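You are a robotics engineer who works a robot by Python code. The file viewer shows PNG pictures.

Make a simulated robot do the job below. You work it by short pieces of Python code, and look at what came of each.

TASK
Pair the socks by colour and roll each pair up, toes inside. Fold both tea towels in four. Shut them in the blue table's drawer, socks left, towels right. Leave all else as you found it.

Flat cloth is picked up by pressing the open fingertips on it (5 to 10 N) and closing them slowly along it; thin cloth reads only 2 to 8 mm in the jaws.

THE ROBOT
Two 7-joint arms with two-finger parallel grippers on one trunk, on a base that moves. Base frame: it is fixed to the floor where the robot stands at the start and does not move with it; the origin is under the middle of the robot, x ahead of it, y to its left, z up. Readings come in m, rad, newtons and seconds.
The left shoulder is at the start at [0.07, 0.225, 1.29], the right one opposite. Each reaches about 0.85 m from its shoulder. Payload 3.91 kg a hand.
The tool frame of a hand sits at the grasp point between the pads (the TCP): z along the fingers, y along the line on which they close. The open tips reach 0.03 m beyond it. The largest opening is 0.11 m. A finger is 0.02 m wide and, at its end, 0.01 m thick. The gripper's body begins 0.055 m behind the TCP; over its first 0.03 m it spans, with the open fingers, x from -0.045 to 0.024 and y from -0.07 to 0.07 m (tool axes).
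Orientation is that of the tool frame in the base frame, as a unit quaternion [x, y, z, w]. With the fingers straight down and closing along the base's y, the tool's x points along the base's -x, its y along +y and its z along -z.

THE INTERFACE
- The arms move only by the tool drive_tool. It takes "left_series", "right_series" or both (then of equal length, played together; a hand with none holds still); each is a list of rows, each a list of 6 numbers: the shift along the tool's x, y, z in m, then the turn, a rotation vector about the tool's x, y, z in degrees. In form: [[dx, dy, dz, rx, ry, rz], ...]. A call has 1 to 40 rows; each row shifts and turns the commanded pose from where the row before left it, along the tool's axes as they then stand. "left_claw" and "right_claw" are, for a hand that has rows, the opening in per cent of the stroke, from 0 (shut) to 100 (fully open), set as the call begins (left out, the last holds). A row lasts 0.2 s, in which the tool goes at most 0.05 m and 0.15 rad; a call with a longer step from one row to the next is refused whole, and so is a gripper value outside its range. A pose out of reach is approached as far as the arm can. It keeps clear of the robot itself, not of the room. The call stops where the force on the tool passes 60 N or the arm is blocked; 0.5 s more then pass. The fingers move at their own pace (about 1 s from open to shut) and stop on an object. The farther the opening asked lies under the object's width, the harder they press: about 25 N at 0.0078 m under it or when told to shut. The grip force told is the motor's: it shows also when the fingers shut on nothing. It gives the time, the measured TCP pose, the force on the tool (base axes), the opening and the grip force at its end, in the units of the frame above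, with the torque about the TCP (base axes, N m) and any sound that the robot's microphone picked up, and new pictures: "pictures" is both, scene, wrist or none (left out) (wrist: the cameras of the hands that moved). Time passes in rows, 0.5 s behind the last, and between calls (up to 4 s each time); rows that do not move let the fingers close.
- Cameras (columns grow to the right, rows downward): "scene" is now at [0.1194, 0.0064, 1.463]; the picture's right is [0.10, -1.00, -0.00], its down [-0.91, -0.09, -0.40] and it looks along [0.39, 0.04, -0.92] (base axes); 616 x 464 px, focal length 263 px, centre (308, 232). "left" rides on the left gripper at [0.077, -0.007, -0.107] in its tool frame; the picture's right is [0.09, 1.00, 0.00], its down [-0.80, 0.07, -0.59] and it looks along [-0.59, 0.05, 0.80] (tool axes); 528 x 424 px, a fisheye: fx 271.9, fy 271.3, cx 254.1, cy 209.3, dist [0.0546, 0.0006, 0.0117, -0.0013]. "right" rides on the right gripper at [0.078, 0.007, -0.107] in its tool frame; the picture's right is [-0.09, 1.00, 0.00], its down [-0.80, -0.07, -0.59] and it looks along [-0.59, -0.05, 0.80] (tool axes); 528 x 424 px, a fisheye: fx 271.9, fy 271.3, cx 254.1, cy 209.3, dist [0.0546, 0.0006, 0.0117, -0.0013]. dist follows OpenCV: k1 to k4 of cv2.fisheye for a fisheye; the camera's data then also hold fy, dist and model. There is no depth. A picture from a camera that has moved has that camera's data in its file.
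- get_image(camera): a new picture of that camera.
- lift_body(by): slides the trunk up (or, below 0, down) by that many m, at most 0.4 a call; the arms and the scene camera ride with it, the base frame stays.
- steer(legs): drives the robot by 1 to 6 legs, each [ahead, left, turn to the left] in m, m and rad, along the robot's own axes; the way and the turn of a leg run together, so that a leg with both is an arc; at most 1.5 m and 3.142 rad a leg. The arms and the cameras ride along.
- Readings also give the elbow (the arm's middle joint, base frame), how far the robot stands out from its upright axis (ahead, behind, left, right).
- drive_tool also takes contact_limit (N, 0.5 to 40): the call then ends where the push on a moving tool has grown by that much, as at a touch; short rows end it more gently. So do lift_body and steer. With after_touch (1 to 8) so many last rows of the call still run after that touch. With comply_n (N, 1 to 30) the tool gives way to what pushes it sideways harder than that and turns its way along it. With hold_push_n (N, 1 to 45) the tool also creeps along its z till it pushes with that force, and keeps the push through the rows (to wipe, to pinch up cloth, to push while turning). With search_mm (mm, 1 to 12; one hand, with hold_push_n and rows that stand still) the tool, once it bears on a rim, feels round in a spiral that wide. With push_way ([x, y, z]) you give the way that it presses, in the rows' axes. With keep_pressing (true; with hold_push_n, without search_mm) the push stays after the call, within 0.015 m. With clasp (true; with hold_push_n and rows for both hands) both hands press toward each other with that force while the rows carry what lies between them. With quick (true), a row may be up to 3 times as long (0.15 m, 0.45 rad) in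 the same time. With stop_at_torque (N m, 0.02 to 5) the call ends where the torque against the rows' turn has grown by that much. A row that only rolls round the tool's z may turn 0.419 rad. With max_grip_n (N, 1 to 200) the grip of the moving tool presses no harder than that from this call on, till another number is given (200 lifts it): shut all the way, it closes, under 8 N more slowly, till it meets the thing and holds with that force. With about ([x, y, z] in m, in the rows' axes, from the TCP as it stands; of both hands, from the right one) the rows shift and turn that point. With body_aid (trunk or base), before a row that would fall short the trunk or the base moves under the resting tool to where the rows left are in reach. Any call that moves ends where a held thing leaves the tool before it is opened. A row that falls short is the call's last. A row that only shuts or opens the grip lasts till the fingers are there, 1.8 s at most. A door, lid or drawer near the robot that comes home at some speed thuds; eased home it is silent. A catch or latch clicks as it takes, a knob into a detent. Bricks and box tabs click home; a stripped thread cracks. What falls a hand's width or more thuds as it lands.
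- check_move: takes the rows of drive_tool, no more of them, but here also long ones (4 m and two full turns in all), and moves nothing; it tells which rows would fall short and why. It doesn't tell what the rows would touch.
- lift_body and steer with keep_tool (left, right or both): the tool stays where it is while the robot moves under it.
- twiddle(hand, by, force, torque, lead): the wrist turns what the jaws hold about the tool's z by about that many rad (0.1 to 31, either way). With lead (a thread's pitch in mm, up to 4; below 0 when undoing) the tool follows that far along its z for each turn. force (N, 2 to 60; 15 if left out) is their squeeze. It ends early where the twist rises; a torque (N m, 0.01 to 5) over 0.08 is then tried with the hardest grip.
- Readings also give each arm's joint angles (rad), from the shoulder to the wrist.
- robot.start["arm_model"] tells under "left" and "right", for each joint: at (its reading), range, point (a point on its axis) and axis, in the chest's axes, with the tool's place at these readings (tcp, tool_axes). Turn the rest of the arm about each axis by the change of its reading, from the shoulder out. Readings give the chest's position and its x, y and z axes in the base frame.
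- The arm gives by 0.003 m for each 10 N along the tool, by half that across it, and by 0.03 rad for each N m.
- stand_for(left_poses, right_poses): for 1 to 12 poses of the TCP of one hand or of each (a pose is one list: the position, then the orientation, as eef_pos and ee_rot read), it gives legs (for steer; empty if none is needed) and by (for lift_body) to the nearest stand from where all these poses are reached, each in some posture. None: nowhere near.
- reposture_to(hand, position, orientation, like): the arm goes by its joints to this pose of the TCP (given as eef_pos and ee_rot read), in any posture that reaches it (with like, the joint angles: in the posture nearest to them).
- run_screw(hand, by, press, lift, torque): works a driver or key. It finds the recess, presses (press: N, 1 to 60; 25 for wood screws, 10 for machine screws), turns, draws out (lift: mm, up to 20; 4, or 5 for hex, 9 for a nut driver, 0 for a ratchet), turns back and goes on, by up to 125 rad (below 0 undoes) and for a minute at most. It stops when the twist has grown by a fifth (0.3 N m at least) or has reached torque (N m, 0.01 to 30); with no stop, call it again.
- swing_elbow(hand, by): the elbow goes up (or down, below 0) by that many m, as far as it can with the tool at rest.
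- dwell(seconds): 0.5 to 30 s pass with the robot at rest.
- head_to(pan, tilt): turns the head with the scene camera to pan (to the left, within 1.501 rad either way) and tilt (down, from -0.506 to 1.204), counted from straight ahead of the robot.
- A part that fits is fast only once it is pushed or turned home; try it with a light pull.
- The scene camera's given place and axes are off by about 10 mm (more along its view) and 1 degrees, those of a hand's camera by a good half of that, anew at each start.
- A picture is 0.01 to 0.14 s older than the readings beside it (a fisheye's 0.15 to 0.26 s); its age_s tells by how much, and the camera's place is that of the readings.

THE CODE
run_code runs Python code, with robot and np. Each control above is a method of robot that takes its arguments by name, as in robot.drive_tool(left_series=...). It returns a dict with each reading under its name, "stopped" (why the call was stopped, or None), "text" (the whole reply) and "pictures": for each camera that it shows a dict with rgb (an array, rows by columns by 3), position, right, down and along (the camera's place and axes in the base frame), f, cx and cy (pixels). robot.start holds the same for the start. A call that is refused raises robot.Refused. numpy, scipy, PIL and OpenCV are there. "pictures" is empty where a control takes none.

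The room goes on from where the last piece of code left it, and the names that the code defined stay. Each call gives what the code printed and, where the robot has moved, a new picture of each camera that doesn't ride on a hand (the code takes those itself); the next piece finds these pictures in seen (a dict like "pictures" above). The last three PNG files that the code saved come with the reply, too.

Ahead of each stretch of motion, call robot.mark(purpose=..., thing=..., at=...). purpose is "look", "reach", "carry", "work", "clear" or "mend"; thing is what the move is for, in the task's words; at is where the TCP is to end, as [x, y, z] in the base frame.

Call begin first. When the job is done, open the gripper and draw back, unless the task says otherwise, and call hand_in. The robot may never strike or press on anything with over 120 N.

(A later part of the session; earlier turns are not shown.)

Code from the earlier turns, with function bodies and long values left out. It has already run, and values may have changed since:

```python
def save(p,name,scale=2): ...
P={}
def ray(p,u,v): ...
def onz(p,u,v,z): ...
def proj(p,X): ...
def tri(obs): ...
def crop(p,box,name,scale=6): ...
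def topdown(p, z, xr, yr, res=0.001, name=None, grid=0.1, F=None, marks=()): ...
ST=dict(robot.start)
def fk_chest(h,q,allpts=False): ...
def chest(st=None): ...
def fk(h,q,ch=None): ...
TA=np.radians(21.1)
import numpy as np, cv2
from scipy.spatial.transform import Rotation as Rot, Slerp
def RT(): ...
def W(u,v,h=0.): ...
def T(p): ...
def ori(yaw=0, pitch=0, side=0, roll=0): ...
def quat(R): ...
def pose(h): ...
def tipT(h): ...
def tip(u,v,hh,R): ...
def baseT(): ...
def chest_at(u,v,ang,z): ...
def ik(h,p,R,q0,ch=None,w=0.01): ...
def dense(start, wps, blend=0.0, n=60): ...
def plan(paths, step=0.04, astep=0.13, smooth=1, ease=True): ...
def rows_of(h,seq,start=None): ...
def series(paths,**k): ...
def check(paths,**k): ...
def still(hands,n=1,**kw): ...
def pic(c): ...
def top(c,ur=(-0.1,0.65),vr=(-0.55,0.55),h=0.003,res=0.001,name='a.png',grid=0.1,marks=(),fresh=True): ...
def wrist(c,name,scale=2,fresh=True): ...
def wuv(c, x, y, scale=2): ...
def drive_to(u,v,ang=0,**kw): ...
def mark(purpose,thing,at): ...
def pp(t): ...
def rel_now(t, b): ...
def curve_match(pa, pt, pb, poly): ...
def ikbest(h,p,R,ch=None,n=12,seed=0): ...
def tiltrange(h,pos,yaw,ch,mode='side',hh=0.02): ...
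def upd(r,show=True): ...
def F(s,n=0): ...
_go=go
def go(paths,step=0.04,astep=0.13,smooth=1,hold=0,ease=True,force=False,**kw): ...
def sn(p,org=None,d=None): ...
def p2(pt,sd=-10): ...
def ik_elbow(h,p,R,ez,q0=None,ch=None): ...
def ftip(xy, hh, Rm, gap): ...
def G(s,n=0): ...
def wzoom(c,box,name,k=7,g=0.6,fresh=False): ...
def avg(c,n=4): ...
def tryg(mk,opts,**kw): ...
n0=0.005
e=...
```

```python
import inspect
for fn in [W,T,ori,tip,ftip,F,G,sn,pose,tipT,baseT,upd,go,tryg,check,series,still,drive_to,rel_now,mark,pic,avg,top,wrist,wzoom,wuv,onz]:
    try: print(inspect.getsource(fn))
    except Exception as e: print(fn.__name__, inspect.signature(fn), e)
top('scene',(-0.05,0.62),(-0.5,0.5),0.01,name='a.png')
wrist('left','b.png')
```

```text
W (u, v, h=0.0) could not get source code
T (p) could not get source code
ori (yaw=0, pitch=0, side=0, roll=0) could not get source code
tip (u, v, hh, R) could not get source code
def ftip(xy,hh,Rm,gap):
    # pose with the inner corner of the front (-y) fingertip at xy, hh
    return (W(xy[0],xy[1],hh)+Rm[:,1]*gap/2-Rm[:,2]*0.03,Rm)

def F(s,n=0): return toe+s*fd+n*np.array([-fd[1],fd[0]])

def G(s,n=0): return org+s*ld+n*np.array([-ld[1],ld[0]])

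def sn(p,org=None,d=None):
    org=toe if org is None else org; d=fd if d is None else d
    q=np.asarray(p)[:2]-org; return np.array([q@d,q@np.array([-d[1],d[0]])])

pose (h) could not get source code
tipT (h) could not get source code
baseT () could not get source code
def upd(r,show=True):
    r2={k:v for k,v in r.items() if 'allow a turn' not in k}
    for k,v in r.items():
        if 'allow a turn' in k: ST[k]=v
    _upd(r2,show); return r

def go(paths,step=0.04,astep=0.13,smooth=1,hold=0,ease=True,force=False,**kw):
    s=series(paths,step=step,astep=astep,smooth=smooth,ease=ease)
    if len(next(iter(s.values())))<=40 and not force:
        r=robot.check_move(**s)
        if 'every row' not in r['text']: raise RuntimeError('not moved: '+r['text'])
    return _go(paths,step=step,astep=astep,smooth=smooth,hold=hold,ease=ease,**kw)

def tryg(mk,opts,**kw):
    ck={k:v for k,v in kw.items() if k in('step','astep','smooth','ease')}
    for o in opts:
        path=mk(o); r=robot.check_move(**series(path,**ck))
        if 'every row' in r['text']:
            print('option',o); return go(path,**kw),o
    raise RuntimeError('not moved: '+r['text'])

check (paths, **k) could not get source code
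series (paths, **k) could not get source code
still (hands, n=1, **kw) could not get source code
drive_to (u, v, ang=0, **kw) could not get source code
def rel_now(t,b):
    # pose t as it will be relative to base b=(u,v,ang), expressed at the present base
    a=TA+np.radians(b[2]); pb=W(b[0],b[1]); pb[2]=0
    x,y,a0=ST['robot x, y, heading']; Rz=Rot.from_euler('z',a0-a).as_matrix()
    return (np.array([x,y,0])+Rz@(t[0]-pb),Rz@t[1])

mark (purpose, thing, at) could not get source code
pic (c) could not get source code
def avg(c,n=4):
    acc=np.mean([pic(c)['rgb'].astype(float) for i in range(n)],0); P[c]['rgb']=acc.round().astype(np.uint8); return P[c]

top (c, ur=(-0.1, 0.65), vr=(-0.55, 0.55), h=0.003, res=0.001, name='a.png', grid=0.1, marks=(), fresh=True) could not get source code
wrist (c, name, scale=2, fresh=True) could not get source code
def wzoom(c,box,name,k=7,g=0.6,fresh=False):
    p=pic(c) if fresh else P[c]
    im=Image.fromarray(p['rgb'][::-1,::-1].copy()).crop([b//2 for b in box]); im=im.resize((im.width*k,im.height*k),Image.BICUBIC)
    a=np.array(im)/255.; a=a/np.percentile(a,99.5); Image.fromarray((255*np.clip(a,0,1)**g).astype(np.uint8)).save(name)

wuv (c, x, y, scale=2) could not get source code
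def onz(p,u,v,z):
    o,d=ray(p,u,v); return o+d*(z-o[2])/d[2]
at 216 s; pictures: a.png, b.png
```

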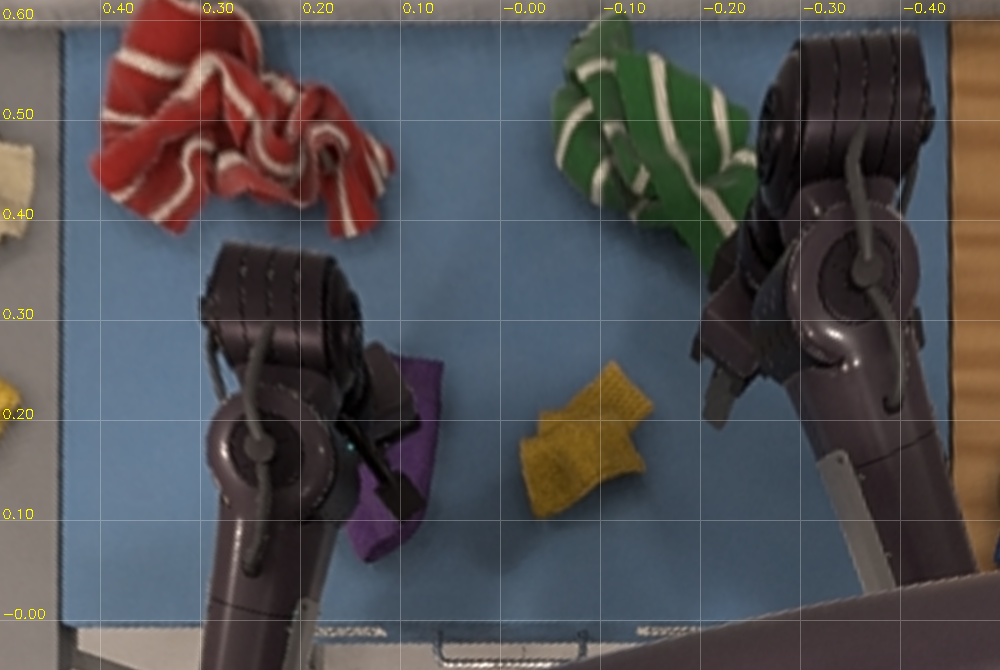

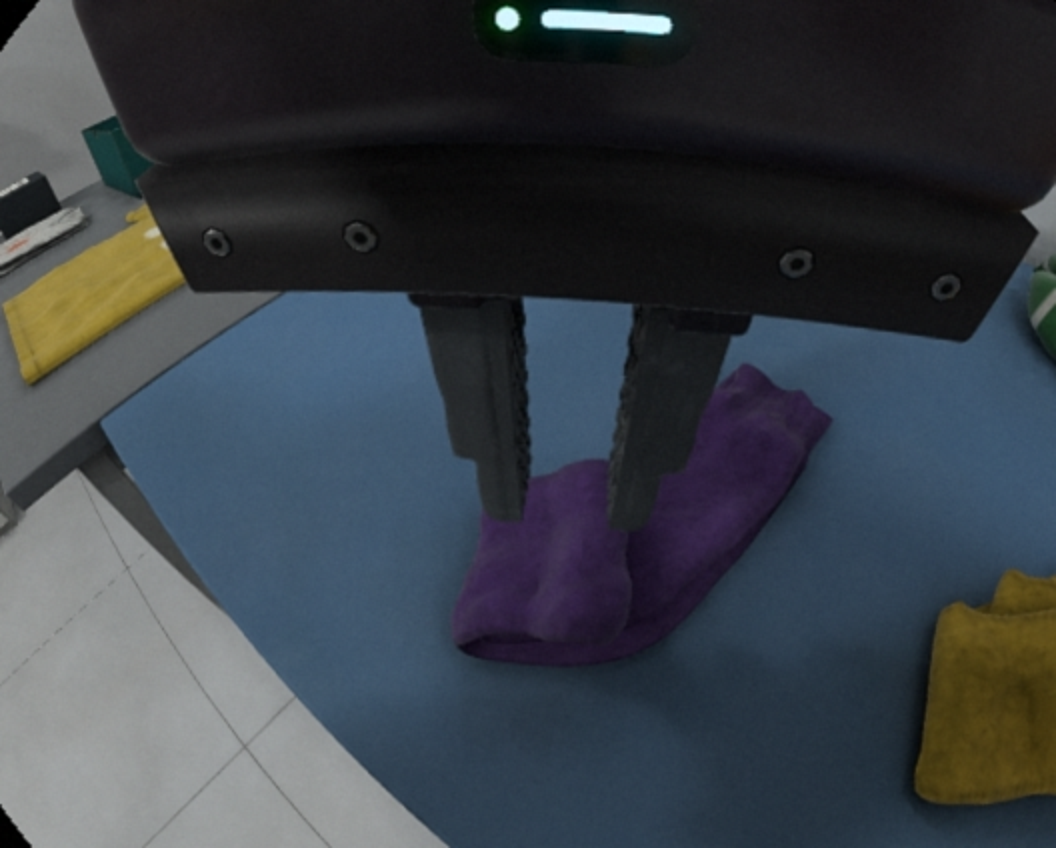

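```python
avg('left',4); avg('scene',4)
top('left',(0.02,0.30),(0.0,0.26),0.022,0.0003,name='a.png',grid=0.02,fresh=False)
wzoom('left',(400,330,860,700),'b.png',k=5)
top('scene',(0.02,0.30),(-0.2,0.22),0.02,0.0004,name='c.png',grid=0.02,fresh=False)
print(ST.keys()); print(baseT(), tipT('left'), tipT('right'))
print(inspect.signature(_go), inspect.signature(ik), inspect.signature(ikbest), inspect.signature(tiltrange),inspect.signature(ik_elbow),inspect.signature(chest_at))
for yaw in (0,32,55):
    R_=ori(yaw); print(yaw, np.round(Rot.from_euler('z',-TA).as_matrix()@R_,2).T)
```

```text
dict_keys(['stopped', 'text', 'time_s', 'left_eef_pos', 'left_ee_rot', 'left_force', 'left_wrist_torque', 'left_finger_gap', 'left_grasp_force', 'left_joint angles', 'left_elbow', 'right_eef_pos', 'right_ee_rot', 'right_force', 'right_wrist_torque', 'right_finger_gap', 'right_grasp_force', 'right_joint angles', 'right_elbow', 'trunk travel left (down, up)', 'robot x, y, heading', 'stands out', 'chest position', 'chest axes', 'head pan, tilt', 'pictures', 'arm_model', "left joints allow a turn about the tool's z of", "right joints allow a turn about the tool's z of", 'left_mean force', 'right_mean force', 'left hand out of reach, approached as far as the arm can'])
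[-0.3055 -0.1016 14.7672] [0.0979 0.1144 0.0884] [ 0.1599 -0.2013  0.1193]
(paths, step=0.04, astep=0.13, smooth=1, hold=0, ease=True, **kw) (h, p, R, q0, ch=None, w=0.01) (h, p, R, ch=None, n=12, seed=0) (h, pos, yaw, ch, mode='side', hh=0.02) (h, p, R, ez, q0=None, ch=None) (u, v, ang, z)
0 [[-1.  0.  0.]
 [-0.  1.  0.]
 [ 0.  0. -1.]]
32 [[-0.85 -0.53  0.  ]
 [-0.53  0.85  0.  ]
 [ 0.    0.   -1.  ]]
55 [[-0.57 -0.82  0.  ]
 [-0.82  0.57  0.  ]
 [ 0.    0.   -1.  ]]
at 216 s; pictures: a.png, b.png, c.png
```

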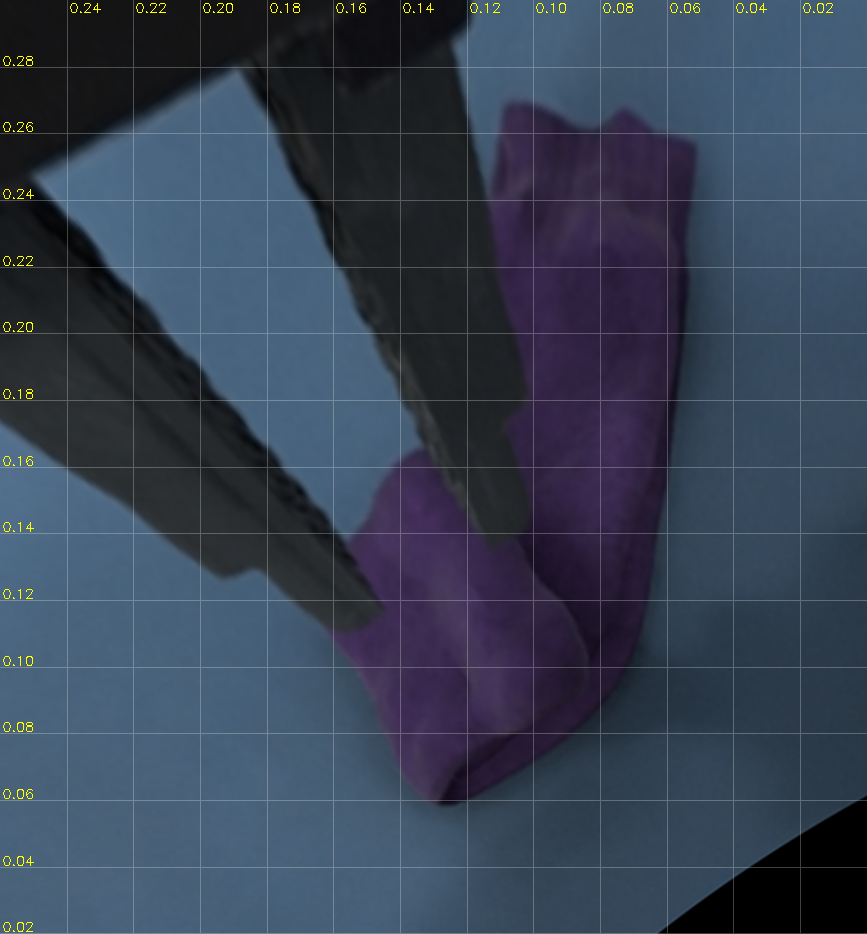

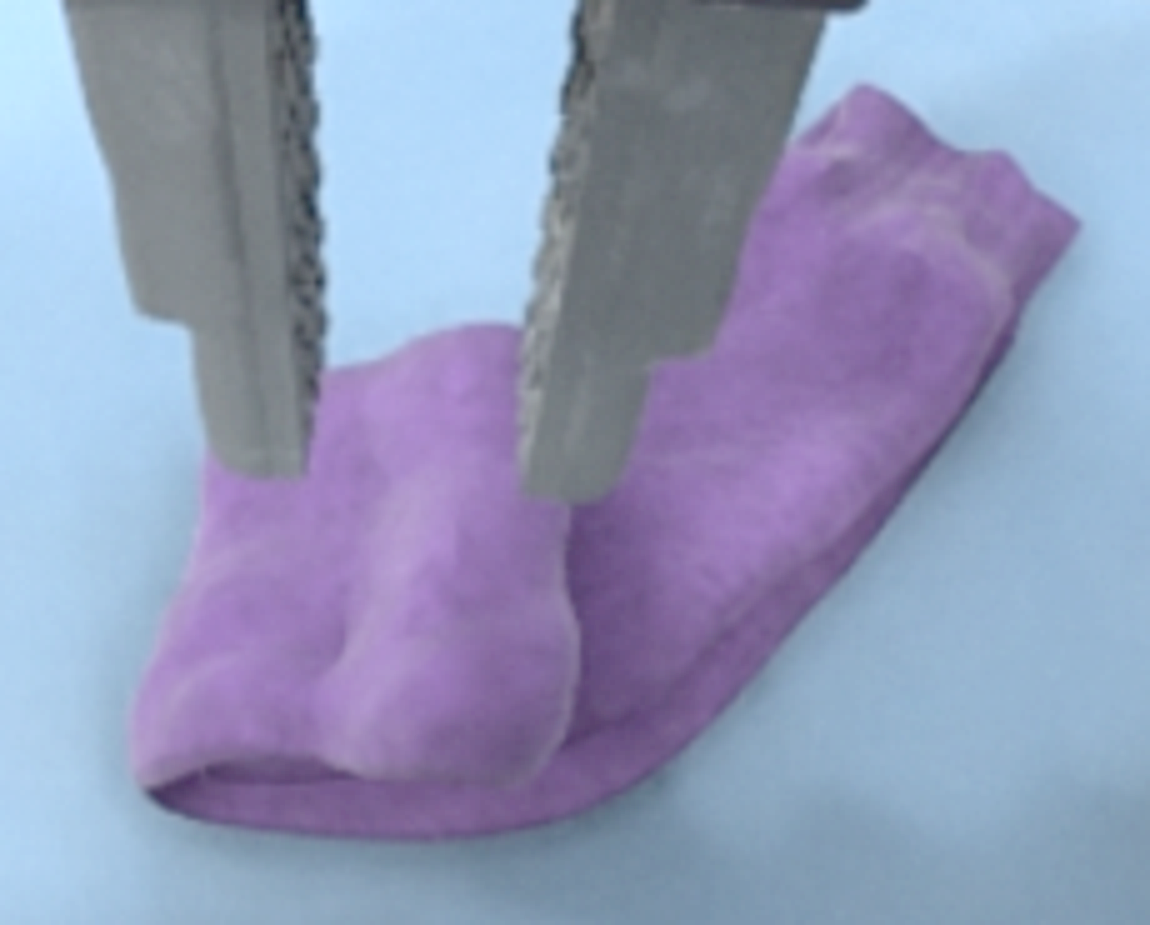

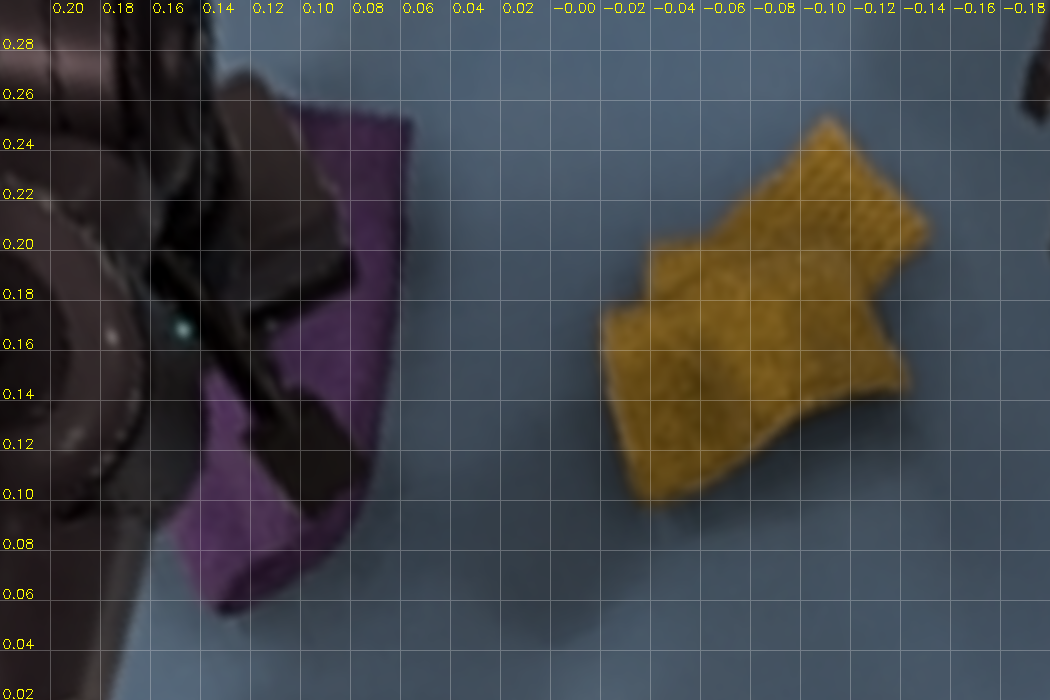

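```python
def ctip(xy,hh,Rm,gap,sg):
    # inner corner of the fingertip on side sg (+1: +y finger) at xy, hh
    return (W(xy[0],xy[1],hh)-sg*Rm[:,1]*gap/2-Rm[:,2]*0.03,Rm)
def dv(a): return np.array([np.cos(np.radians(a)),np.sin(np.radians(a))])
org=np.array([0.258,0.081]); ld=dv(172); M=np.array([0.133,0.099]); e=dv(117)
def foldpath(sd0=6,sd1=-42,pt=0):
    out=[]
    for k,(a,r) in enumerate([(20,.090),(45,.088),(70,.087),(95,.086),(120,.082),(140,.078),(153,.076)]):
        f=a/153; c=np.cos(np.radians(a))*r; hh=0.014+np.sin(np.radians(a))*r
        xy=M-ld*c if c>0 else M-e*c
        yaw=82+(27-82)*np.clip((a-20)/110,0,1)
        out.append(ctip(xy,hh,ori(yaw,pt*f,sd0+(sd1-sd0)*f),0.008,1))
    return out
for sd in (8,6,3,0):
    R_=ori(82,0,sd)
    path=[ctip(G(0.033),0.06,R_,0.045,1),ctip(G(0.033),0.016,R_,0.045,1)]+foldpath(sd,pt=4)
    r=robot.check_move(**series({'left':path},step=0.045,astep=0.145)); print(sd,r['text'][:300])
```

```text
8 left hand would fall short: row 13, 14, 15, 16, 17, 18 (row 13: the arm would meet the robot's body; short by 0.015 m and 0.105 rad; another posture of the arm reaches the last pose; with body_aid the robot looks for a place from which the rows are in reach)
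6 left hand would fall short: row 13, 14, 15, 16, 17, 18 (row 13: the arm would meet the robot's body; short by 0.017 m and 0.122 rad; another posture of the arm reaches the last pose; with body_aid the robot looks for a place from which the rows are in reach)
3 left hand would fall short: row 13, 15, 16 (row 13: the arm would meet the robot's body; short by 0.021 m and 0.14 rad; another posture of the arm reaches the last pose; with body_aid the robot looks for a place from which the rows are in reach)
0 left hand would fall short: row 13 (row 13: the arm would meet the robot's body; short by 0.021 m and 0.14 rad; another posture of the arm reaches the last pose; with body_aid the robot looks for a place from which the rows are in reach)
at 216 s; pictures: scene
```

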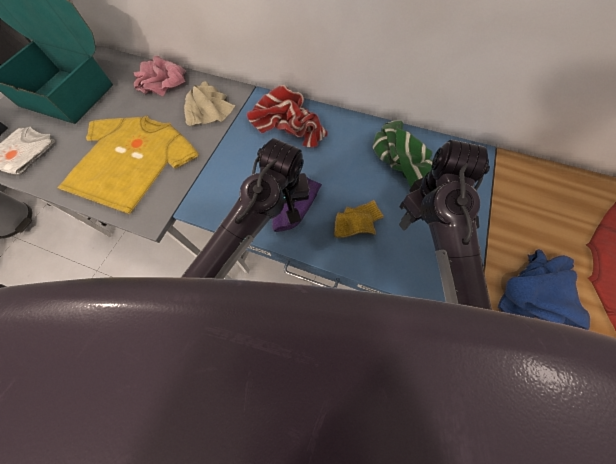

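```python
def foldpath(sd0=6,sd1=-42,pt=0,y1=27,a0=20,pm=0):
    out=[]
    for k,(a,r) in enumerate([(20,.090),(45,.088),(70,.087),(95,.086),(120,.082),(140,.078),(153,.076)]):
        f=a/153; c=np.cos(np.radians(a))*r; hh=0.014+np.sin(np.radians(a))*r
        xy=M-ld*c if c>0 else M+e*(-c)
        yaw=82+(y1-82)*np.clip((a-a0)/(150-a0),0,1)
        out.append(ctip(xy,hh,ori(yaw,pt*f+pm*np.sin(np.pi*f),sd0+(sd1-sd0)*f),0.008,1))
    return out
R_=ori(82,0,6)
for o in [(6,-42,4,27,20,10),(6,-42,8,27,20,15),(6,-42,4,27,70,0),(6,-42,4,27,70,10),(6,-42,10,30,50,10),(6,-35,12,27,20,15),(6,-42,15,27,20,10),(6,-42,20,27,20,10)]:
    path=[ctip(G(0.033),0.06,R_,0.045,1),ctip(G(0.033),0.016,R_,0.045,1)]+foldpath(*o)
    s=series({'left':path},step=0.045,astep=0.145)
    r=robot.check_move(**s); print(o,len(s['left_series']),r['text'][:200])
print(np.round(ST['left_joint angles'],2), T(ST['left_elbow']))
for p_ in foldpath(6,-42,8,27,20,15): pp(p_)
```

```text
(6, -42, 4, 27, 20, 10) 19 every row is in reach
(6, -42, 8, 27, 20, 15) 19 every row is in reach
(6, -42, 4, 27, 70, 0) 19 every row is in reach
(6, -42, 4, 27, 70, 10) 19 every row is in reach
(6, -42, 10, 30, 50, 10) 19 every row is in reach
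(6, -35, 12, 27, 20, 15) 19 every row is in reach
(6, -42, 15, 27, 20, 10) 19 every row is in reach
(6, -42, 20, 27, 20, 10) 19 every row is in reach
[ 0.08  0.11 -0.48  1.79  0.16 -1.77  0.63] [-0.2633  0.1691  0.242 ]
at 216 s; pictures: scene
```

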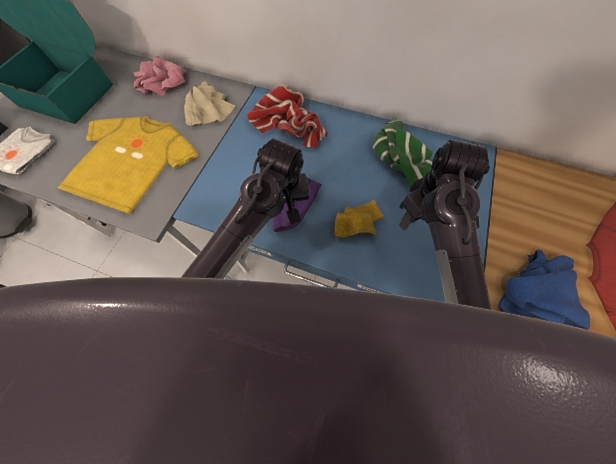

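```python
R_=ori(82,0,6)
tgt=ctip(G(0.033),0.045,R_,0.046,1)
mark('reach','purple socks (cuffs)',ctip(G(0.033),0.016,R_,0.046,1)[0])
r=go({'left':[tgt]},left_claw=42)
avg('left',3); avg('scene',3)
top('left',(0.14,0.32),(0.0,0.17),0.018,0.0002,name='a.png',grid=0.02,fresh=False)
wrist('left','b.png',fresh=False)
print(tipT('left'),ST['left_finger_gap'])
```

```text
t=218.8 stop=None | l tip [0.248, 0.082, 0.043] F[0.1, 3.2, -0.1] gap 0.0460 g0 | r tip [0.16, -0.202, 0.119] F[-0.9, 1.4, 2.3] gap 0.0465 g0
[0.2484 0.0823 0.0427] 0.046
at 219 s; pictures: scene, a.png, b.png
```

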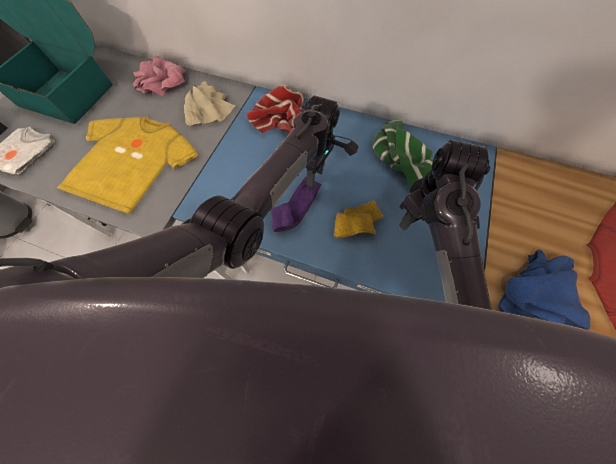

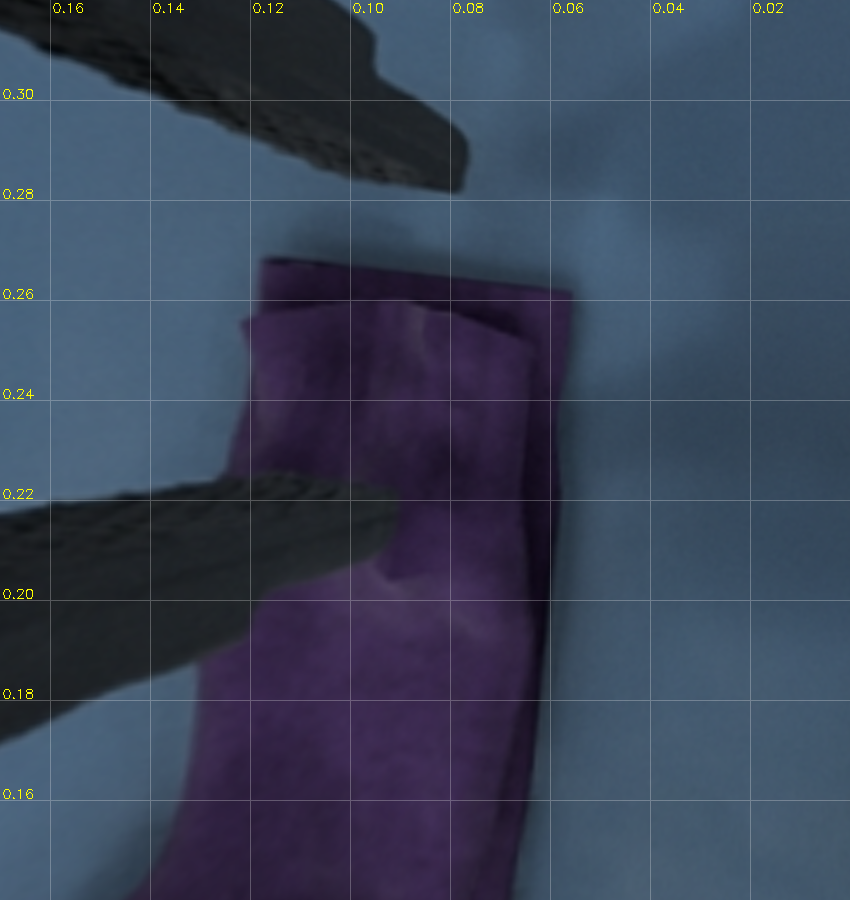

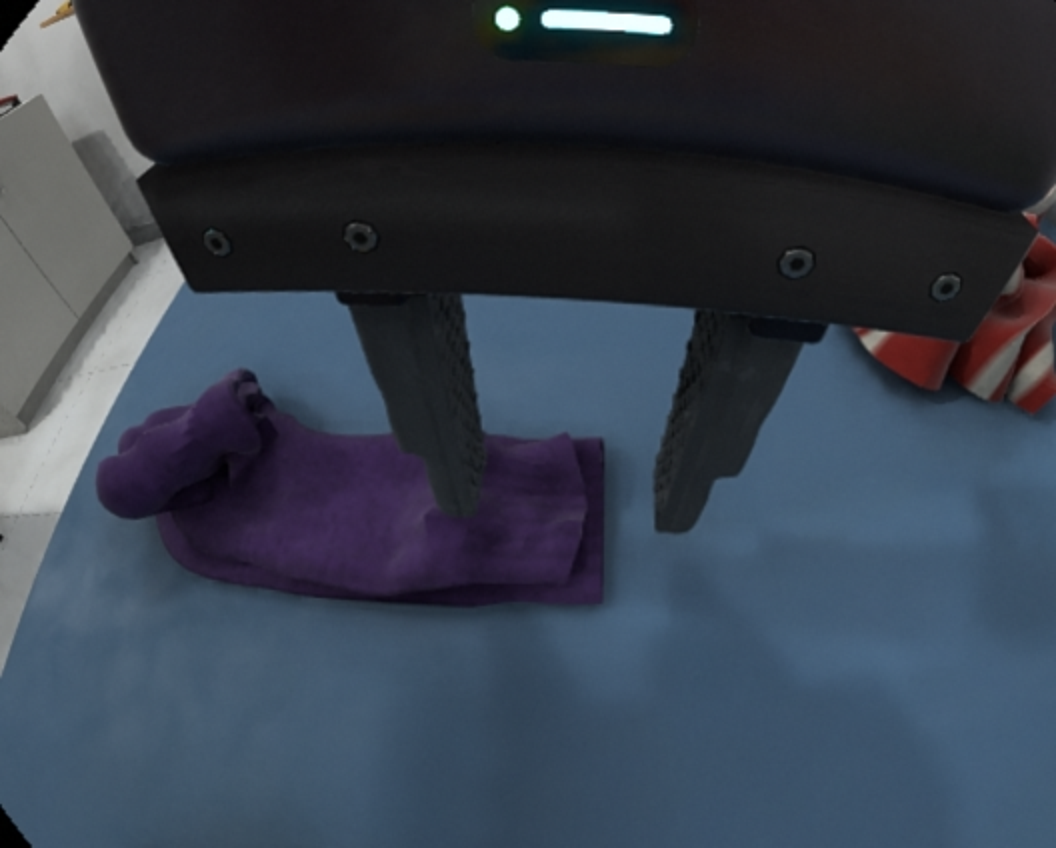

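```python
wzoom('left',(70,330,400,630),'a.png',k=6,g=0.5)
top('scene',(0.02,0.30),(0.0,0.26),0.02,0.0003,name='b.png',grid=0.02,fresh=False)
top('left',(0.02,0.30),(0.0,0.26),0.02,0.0003,name='c.png',grid=0.02,fresh=False)
print(T(P['left']['position']),T(P['scene']['position']))
```

```text
[0.2588 0.0014 0.1783] [-0.1945 -0.0655  0.7117]
at 219 s; pictures: a.png, b.png, c.png
```

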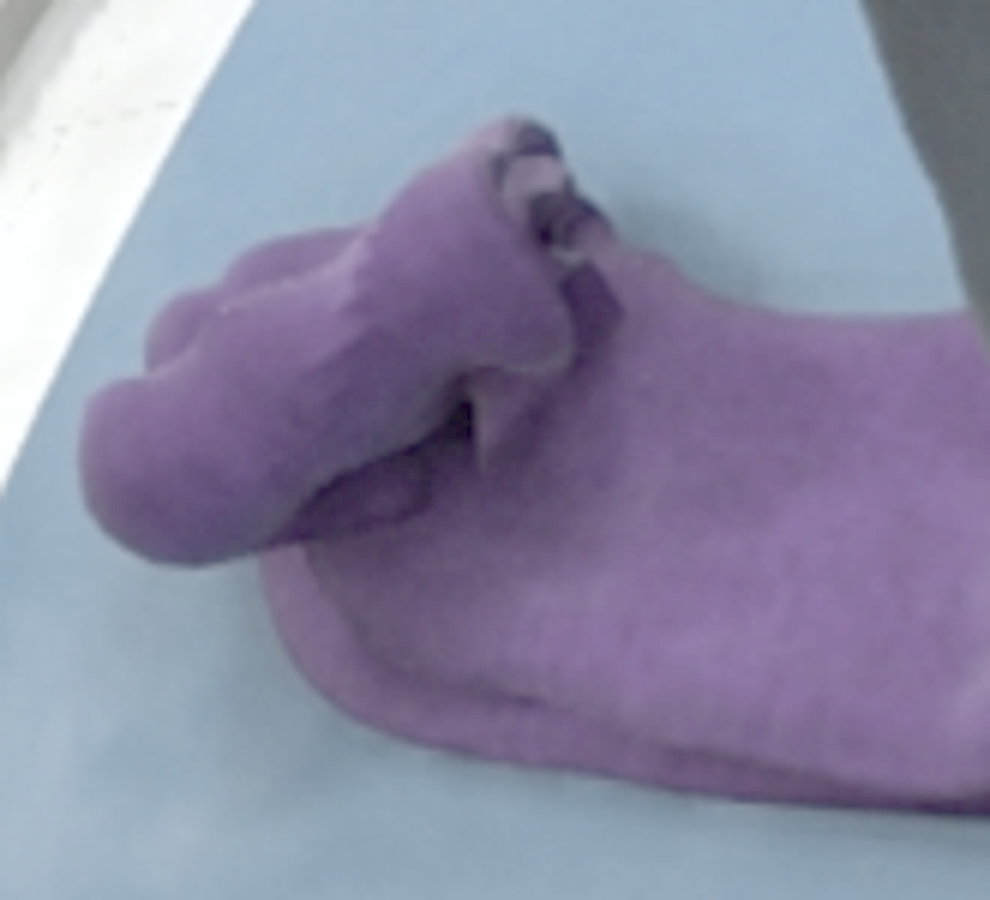

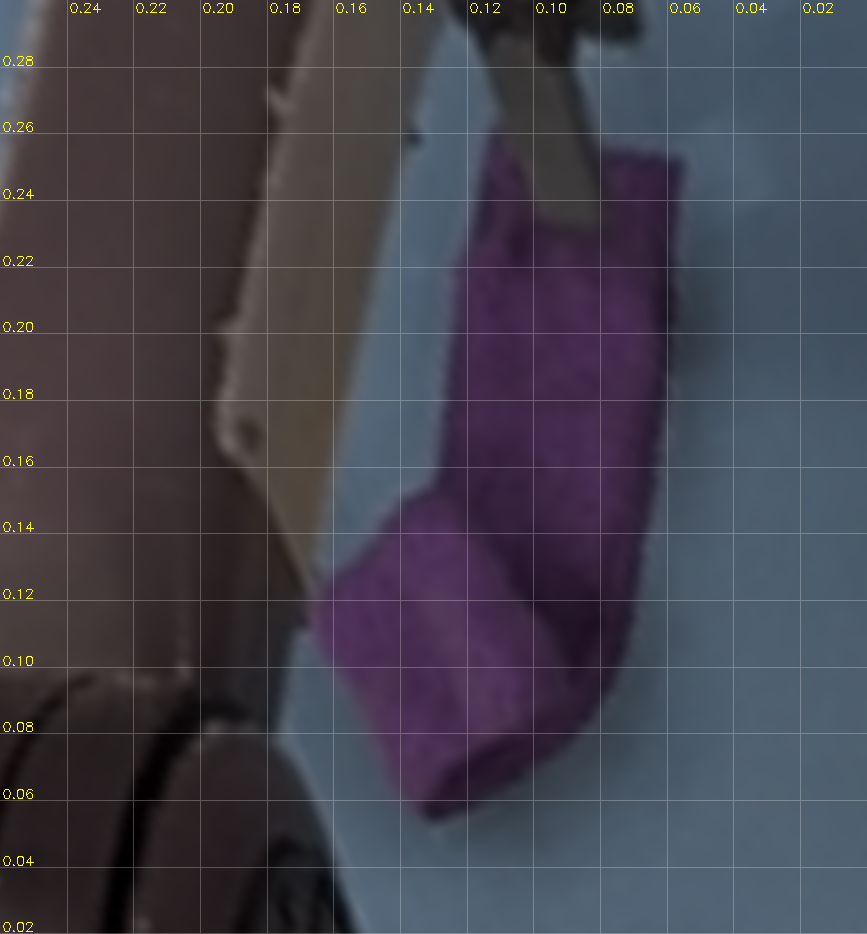

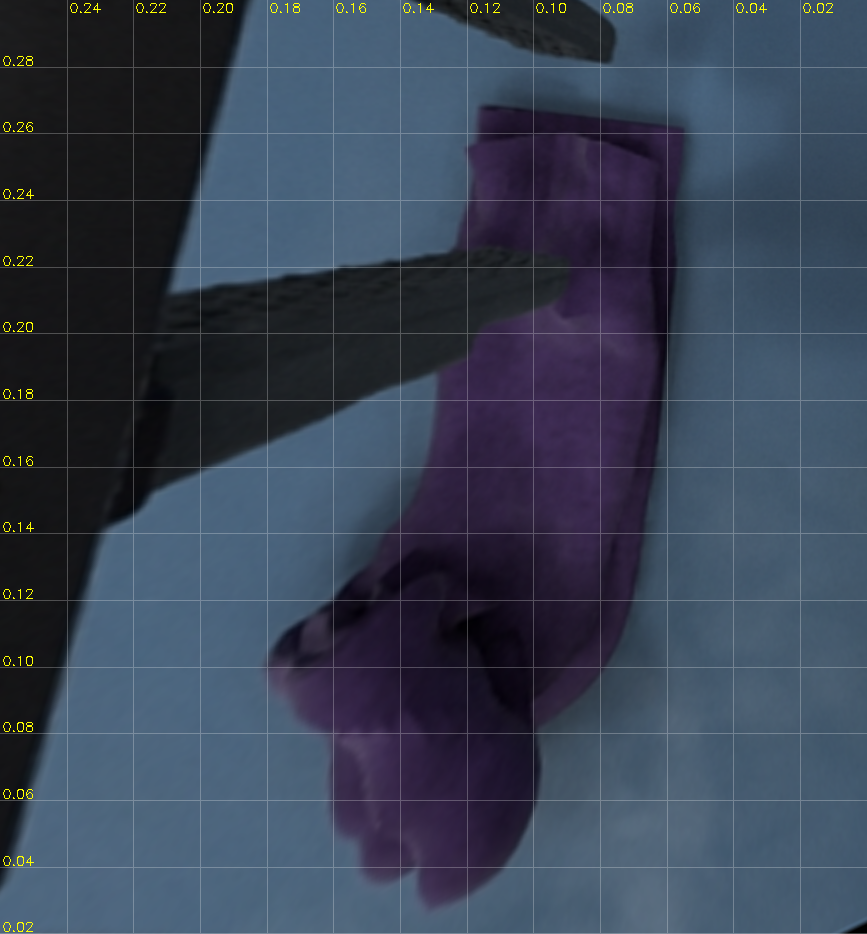

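```python
org=np.array([0.258,0.085]); ld=dv(173)
r=go({'left':[ctip(G(0.033),0.0155,ori(82,0,6),0.046,1)]},step=0.015,hold=1)
r=go({'left':[ctip(G(0.033),0.015,ori(82,0,9),0.027,1)]},step=0.005,astep=0.03,hold=1,left_claw=25,max_grip_n=18)
wrist('left','a.png')
```

```text
t=219.7 stop=None | l tip [0.249, 0.086, 0.013] F[0.1, 3.7, 2.5] gap 0.0460 g1 | r tip [0.16, -0.202, 0.119] F[-0.8, 1.5, 2.2] gap 0.0465 g0
t=220.7 stop=None | l tip [0.241, 0.086, 0.014] F[3.9, 2.8, 5.8] gap 0.0283 g1 | r tip [0.16, -0.202, 0.119] F[-0.9, 1.6, 2.2] gap 0.0465 g0
at 221 s; pictures: scene, a.png
```

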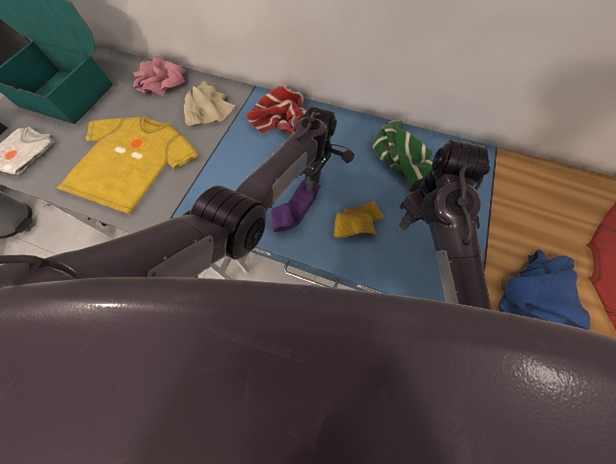

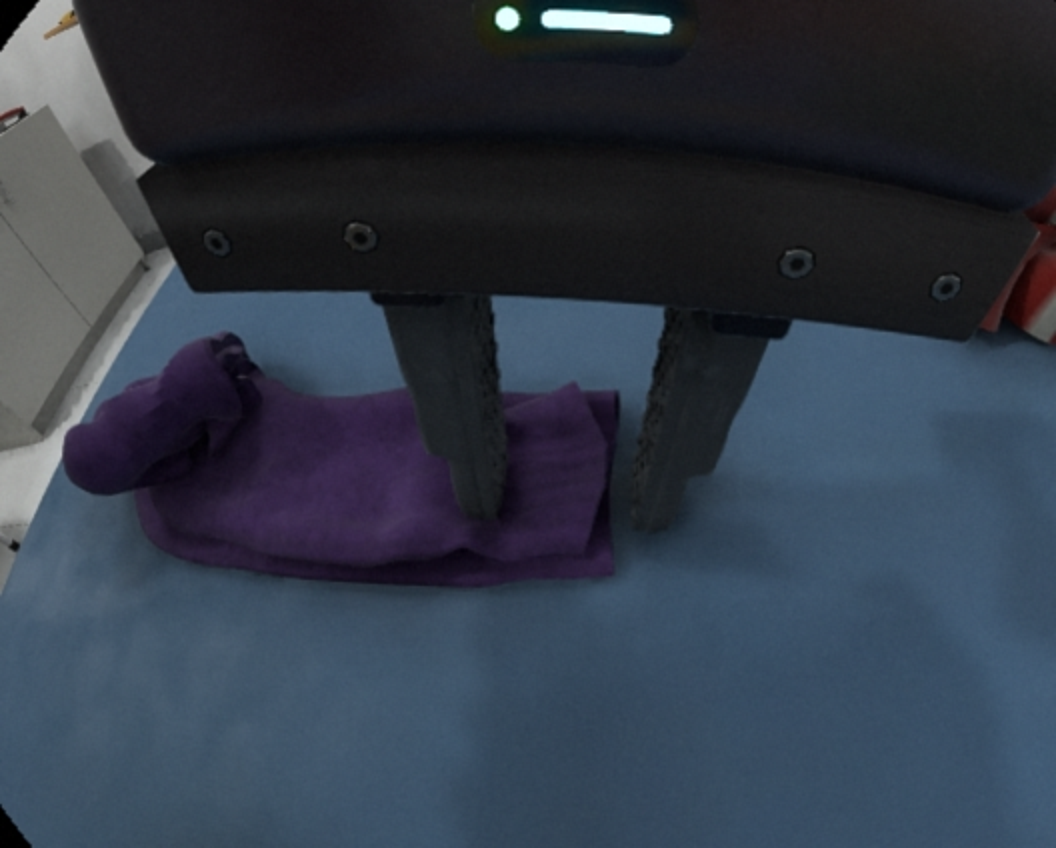

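```python
r=go({'left':[ctip(G(0.033),0.0142,ori(82,0,10),0.008,1)]},step=0.004,astep=0.03,hold=3,left_claw=0,max_grip_n=18)
wrist('left','a.png'); wzoom('left',(380,330,760,630),'b.png',k=5,g=0.5)
```

```text
t=222.5 stop=None | l tip [0.226, 0.089, 0.013] F[0.5, 3.3, 3.1] gap 0.0042 g16 | r tip [0.16, -0.202, 0.119] F[-0.2, 1.2, 2.0] gap 0.0465 g0
    {'left_mean force': [-0.68, 3.14, 3.26], 'right_mean force': [-0.59, 1.02, 2.05]}
at 223 s; pictures: scene, a.png, b.png
```

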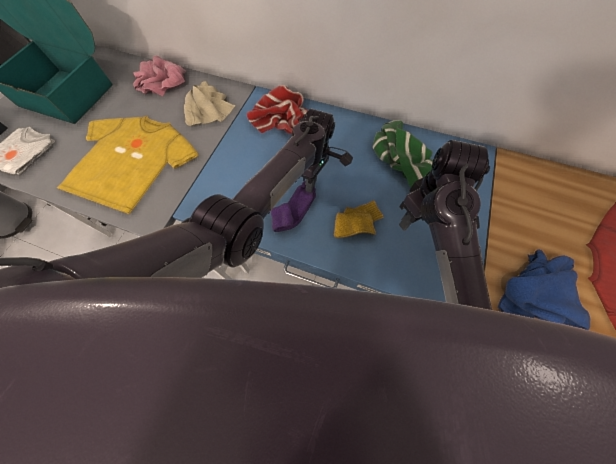

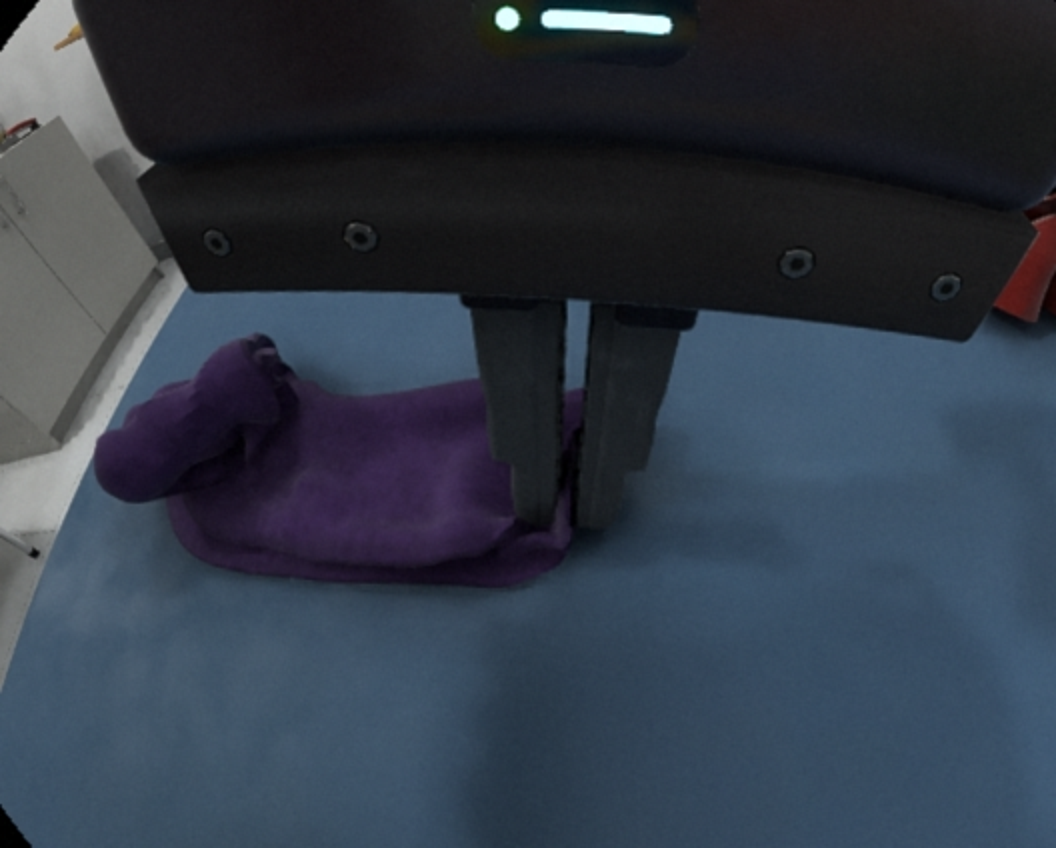

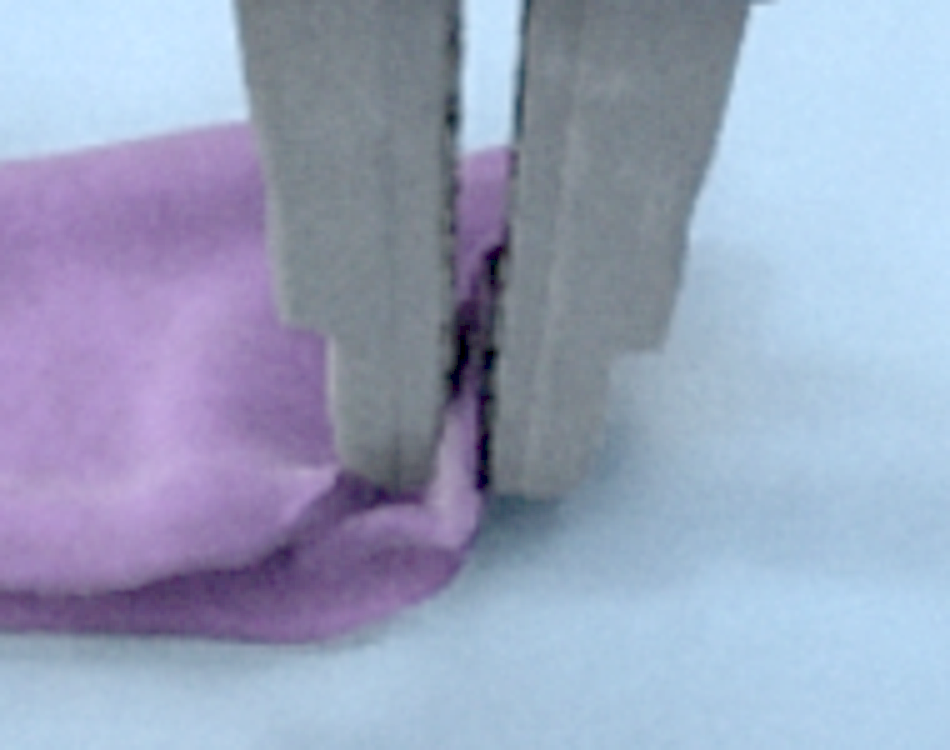

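```python
M=np.array([0.131,0.101]); e=dv(119)
def fp(a,r,pt=4,pm=8,sd1=-42,y1=29):
    f=a/150; c=np.cos(np.radians(a))*r; hh=0.014+np.sin(np.radians(a))*r
    xy=M-ld*c if c>0 else M+e*(-c)
    yaw=82+(y1-82)*np.clip((a-35)/(130-35),0,1)
    return ctip(xy,hh,ori(yaw,pt*f+pm*np.sin(np.pi*min(f,1)),10+(sd1-10)*min(f,1)),0.005,1)
mark('work','purple socks: wind the legs round the roll',fp(148,0.07)[0])
r=go({'left':[fp(15,.091),fp(40,.089),fp(65,.088),fp(90,.087)]},step=0.03,astep=0.12)
wrist('left','a.png'); crop(pic('scene'),(250,160,350,250),'b.png',9)
```

```text
t=225.5 stop=None | l tip [0.132, 0.099, 0.101] F[-1.0, 1.5, 0.2] gap 0.0039 g15 | r tip [0.16, -0.201, 0.119] F[-0.4, 1.0, 0.3] gap 0.0465 g0
at 226 s; pictures: scene, a.png, b.png
```

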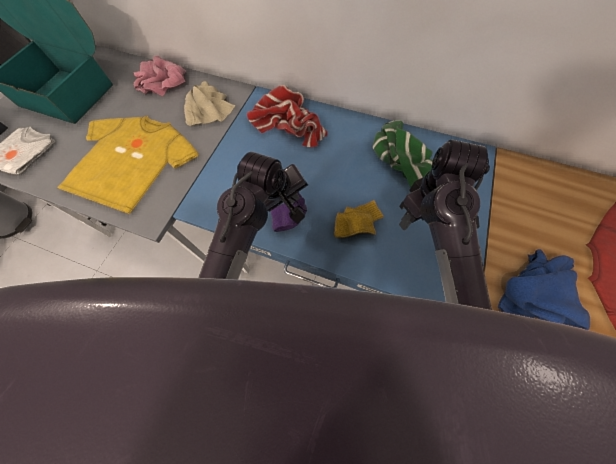

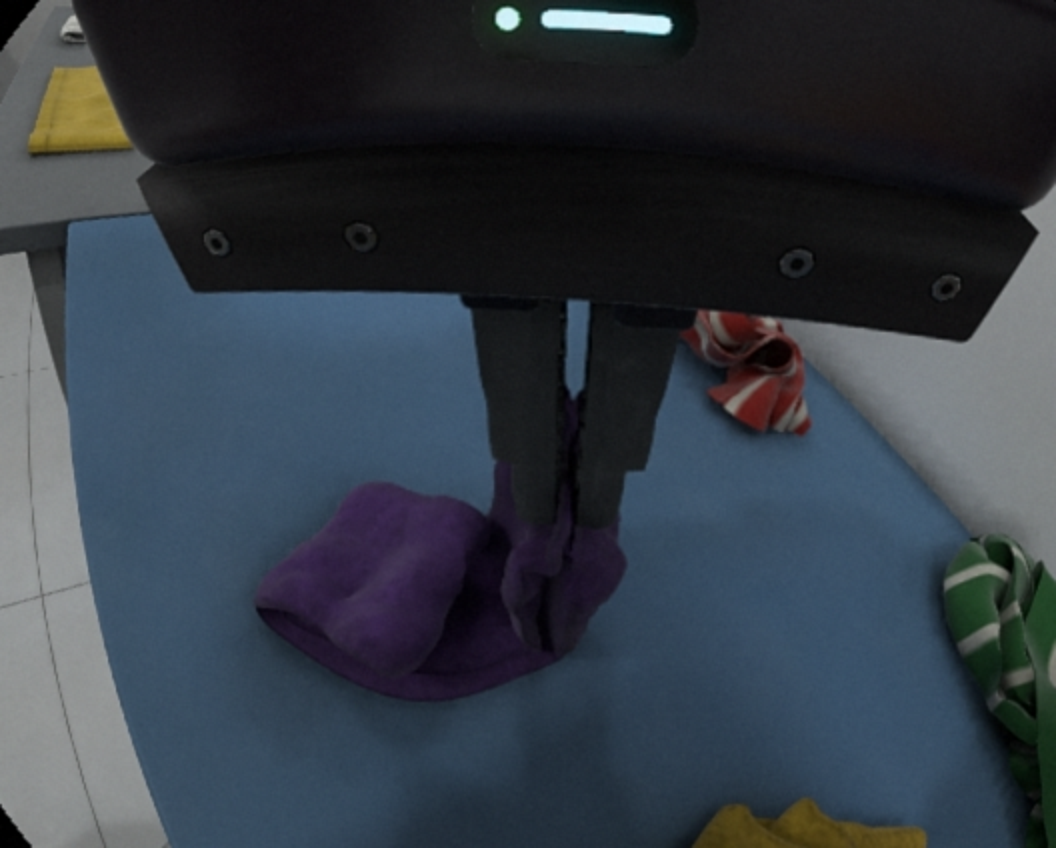

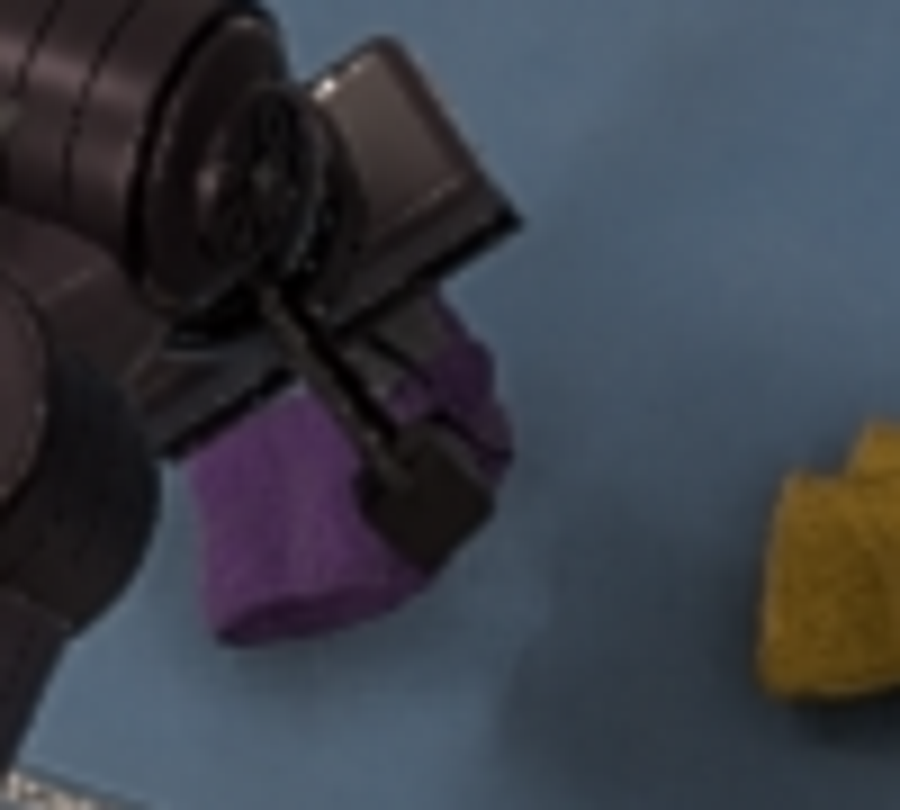

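```python
RC=np.array([0.087,0.150]); nn=dv(29)
def PK(s,n=0): return RC+s*e+n*nn     # s=0 at the packet's rear fold
path=[ctip(PK(-0.036,0.010),0.097,ori(43,9,-29),0.004,1),ctip(PK(-0.012,0.005),0.082,ori(33,7,-37),0.004,1),ctip(PK(0.005,0.002),0.062,ori(29,4,-44),0.004,1)]
r=go({'left':path},step=0.02,astep=0.1)
wrist('left','a.png'); crop(pic('scene'),(250,160,350,250),'b.png',9)
```

```text
t=230.0 stop=None | l tip [0.087, 0.154, 0.062] F[0.3, 1.0, 0.8] gap 0.0042 g15 | r tip [0.16, -0.2, 0.12] F[-0.4, 1.7, 0.5] gap 0.0465 g0
at 232 s; pictures: scene, a.png, b.png
```

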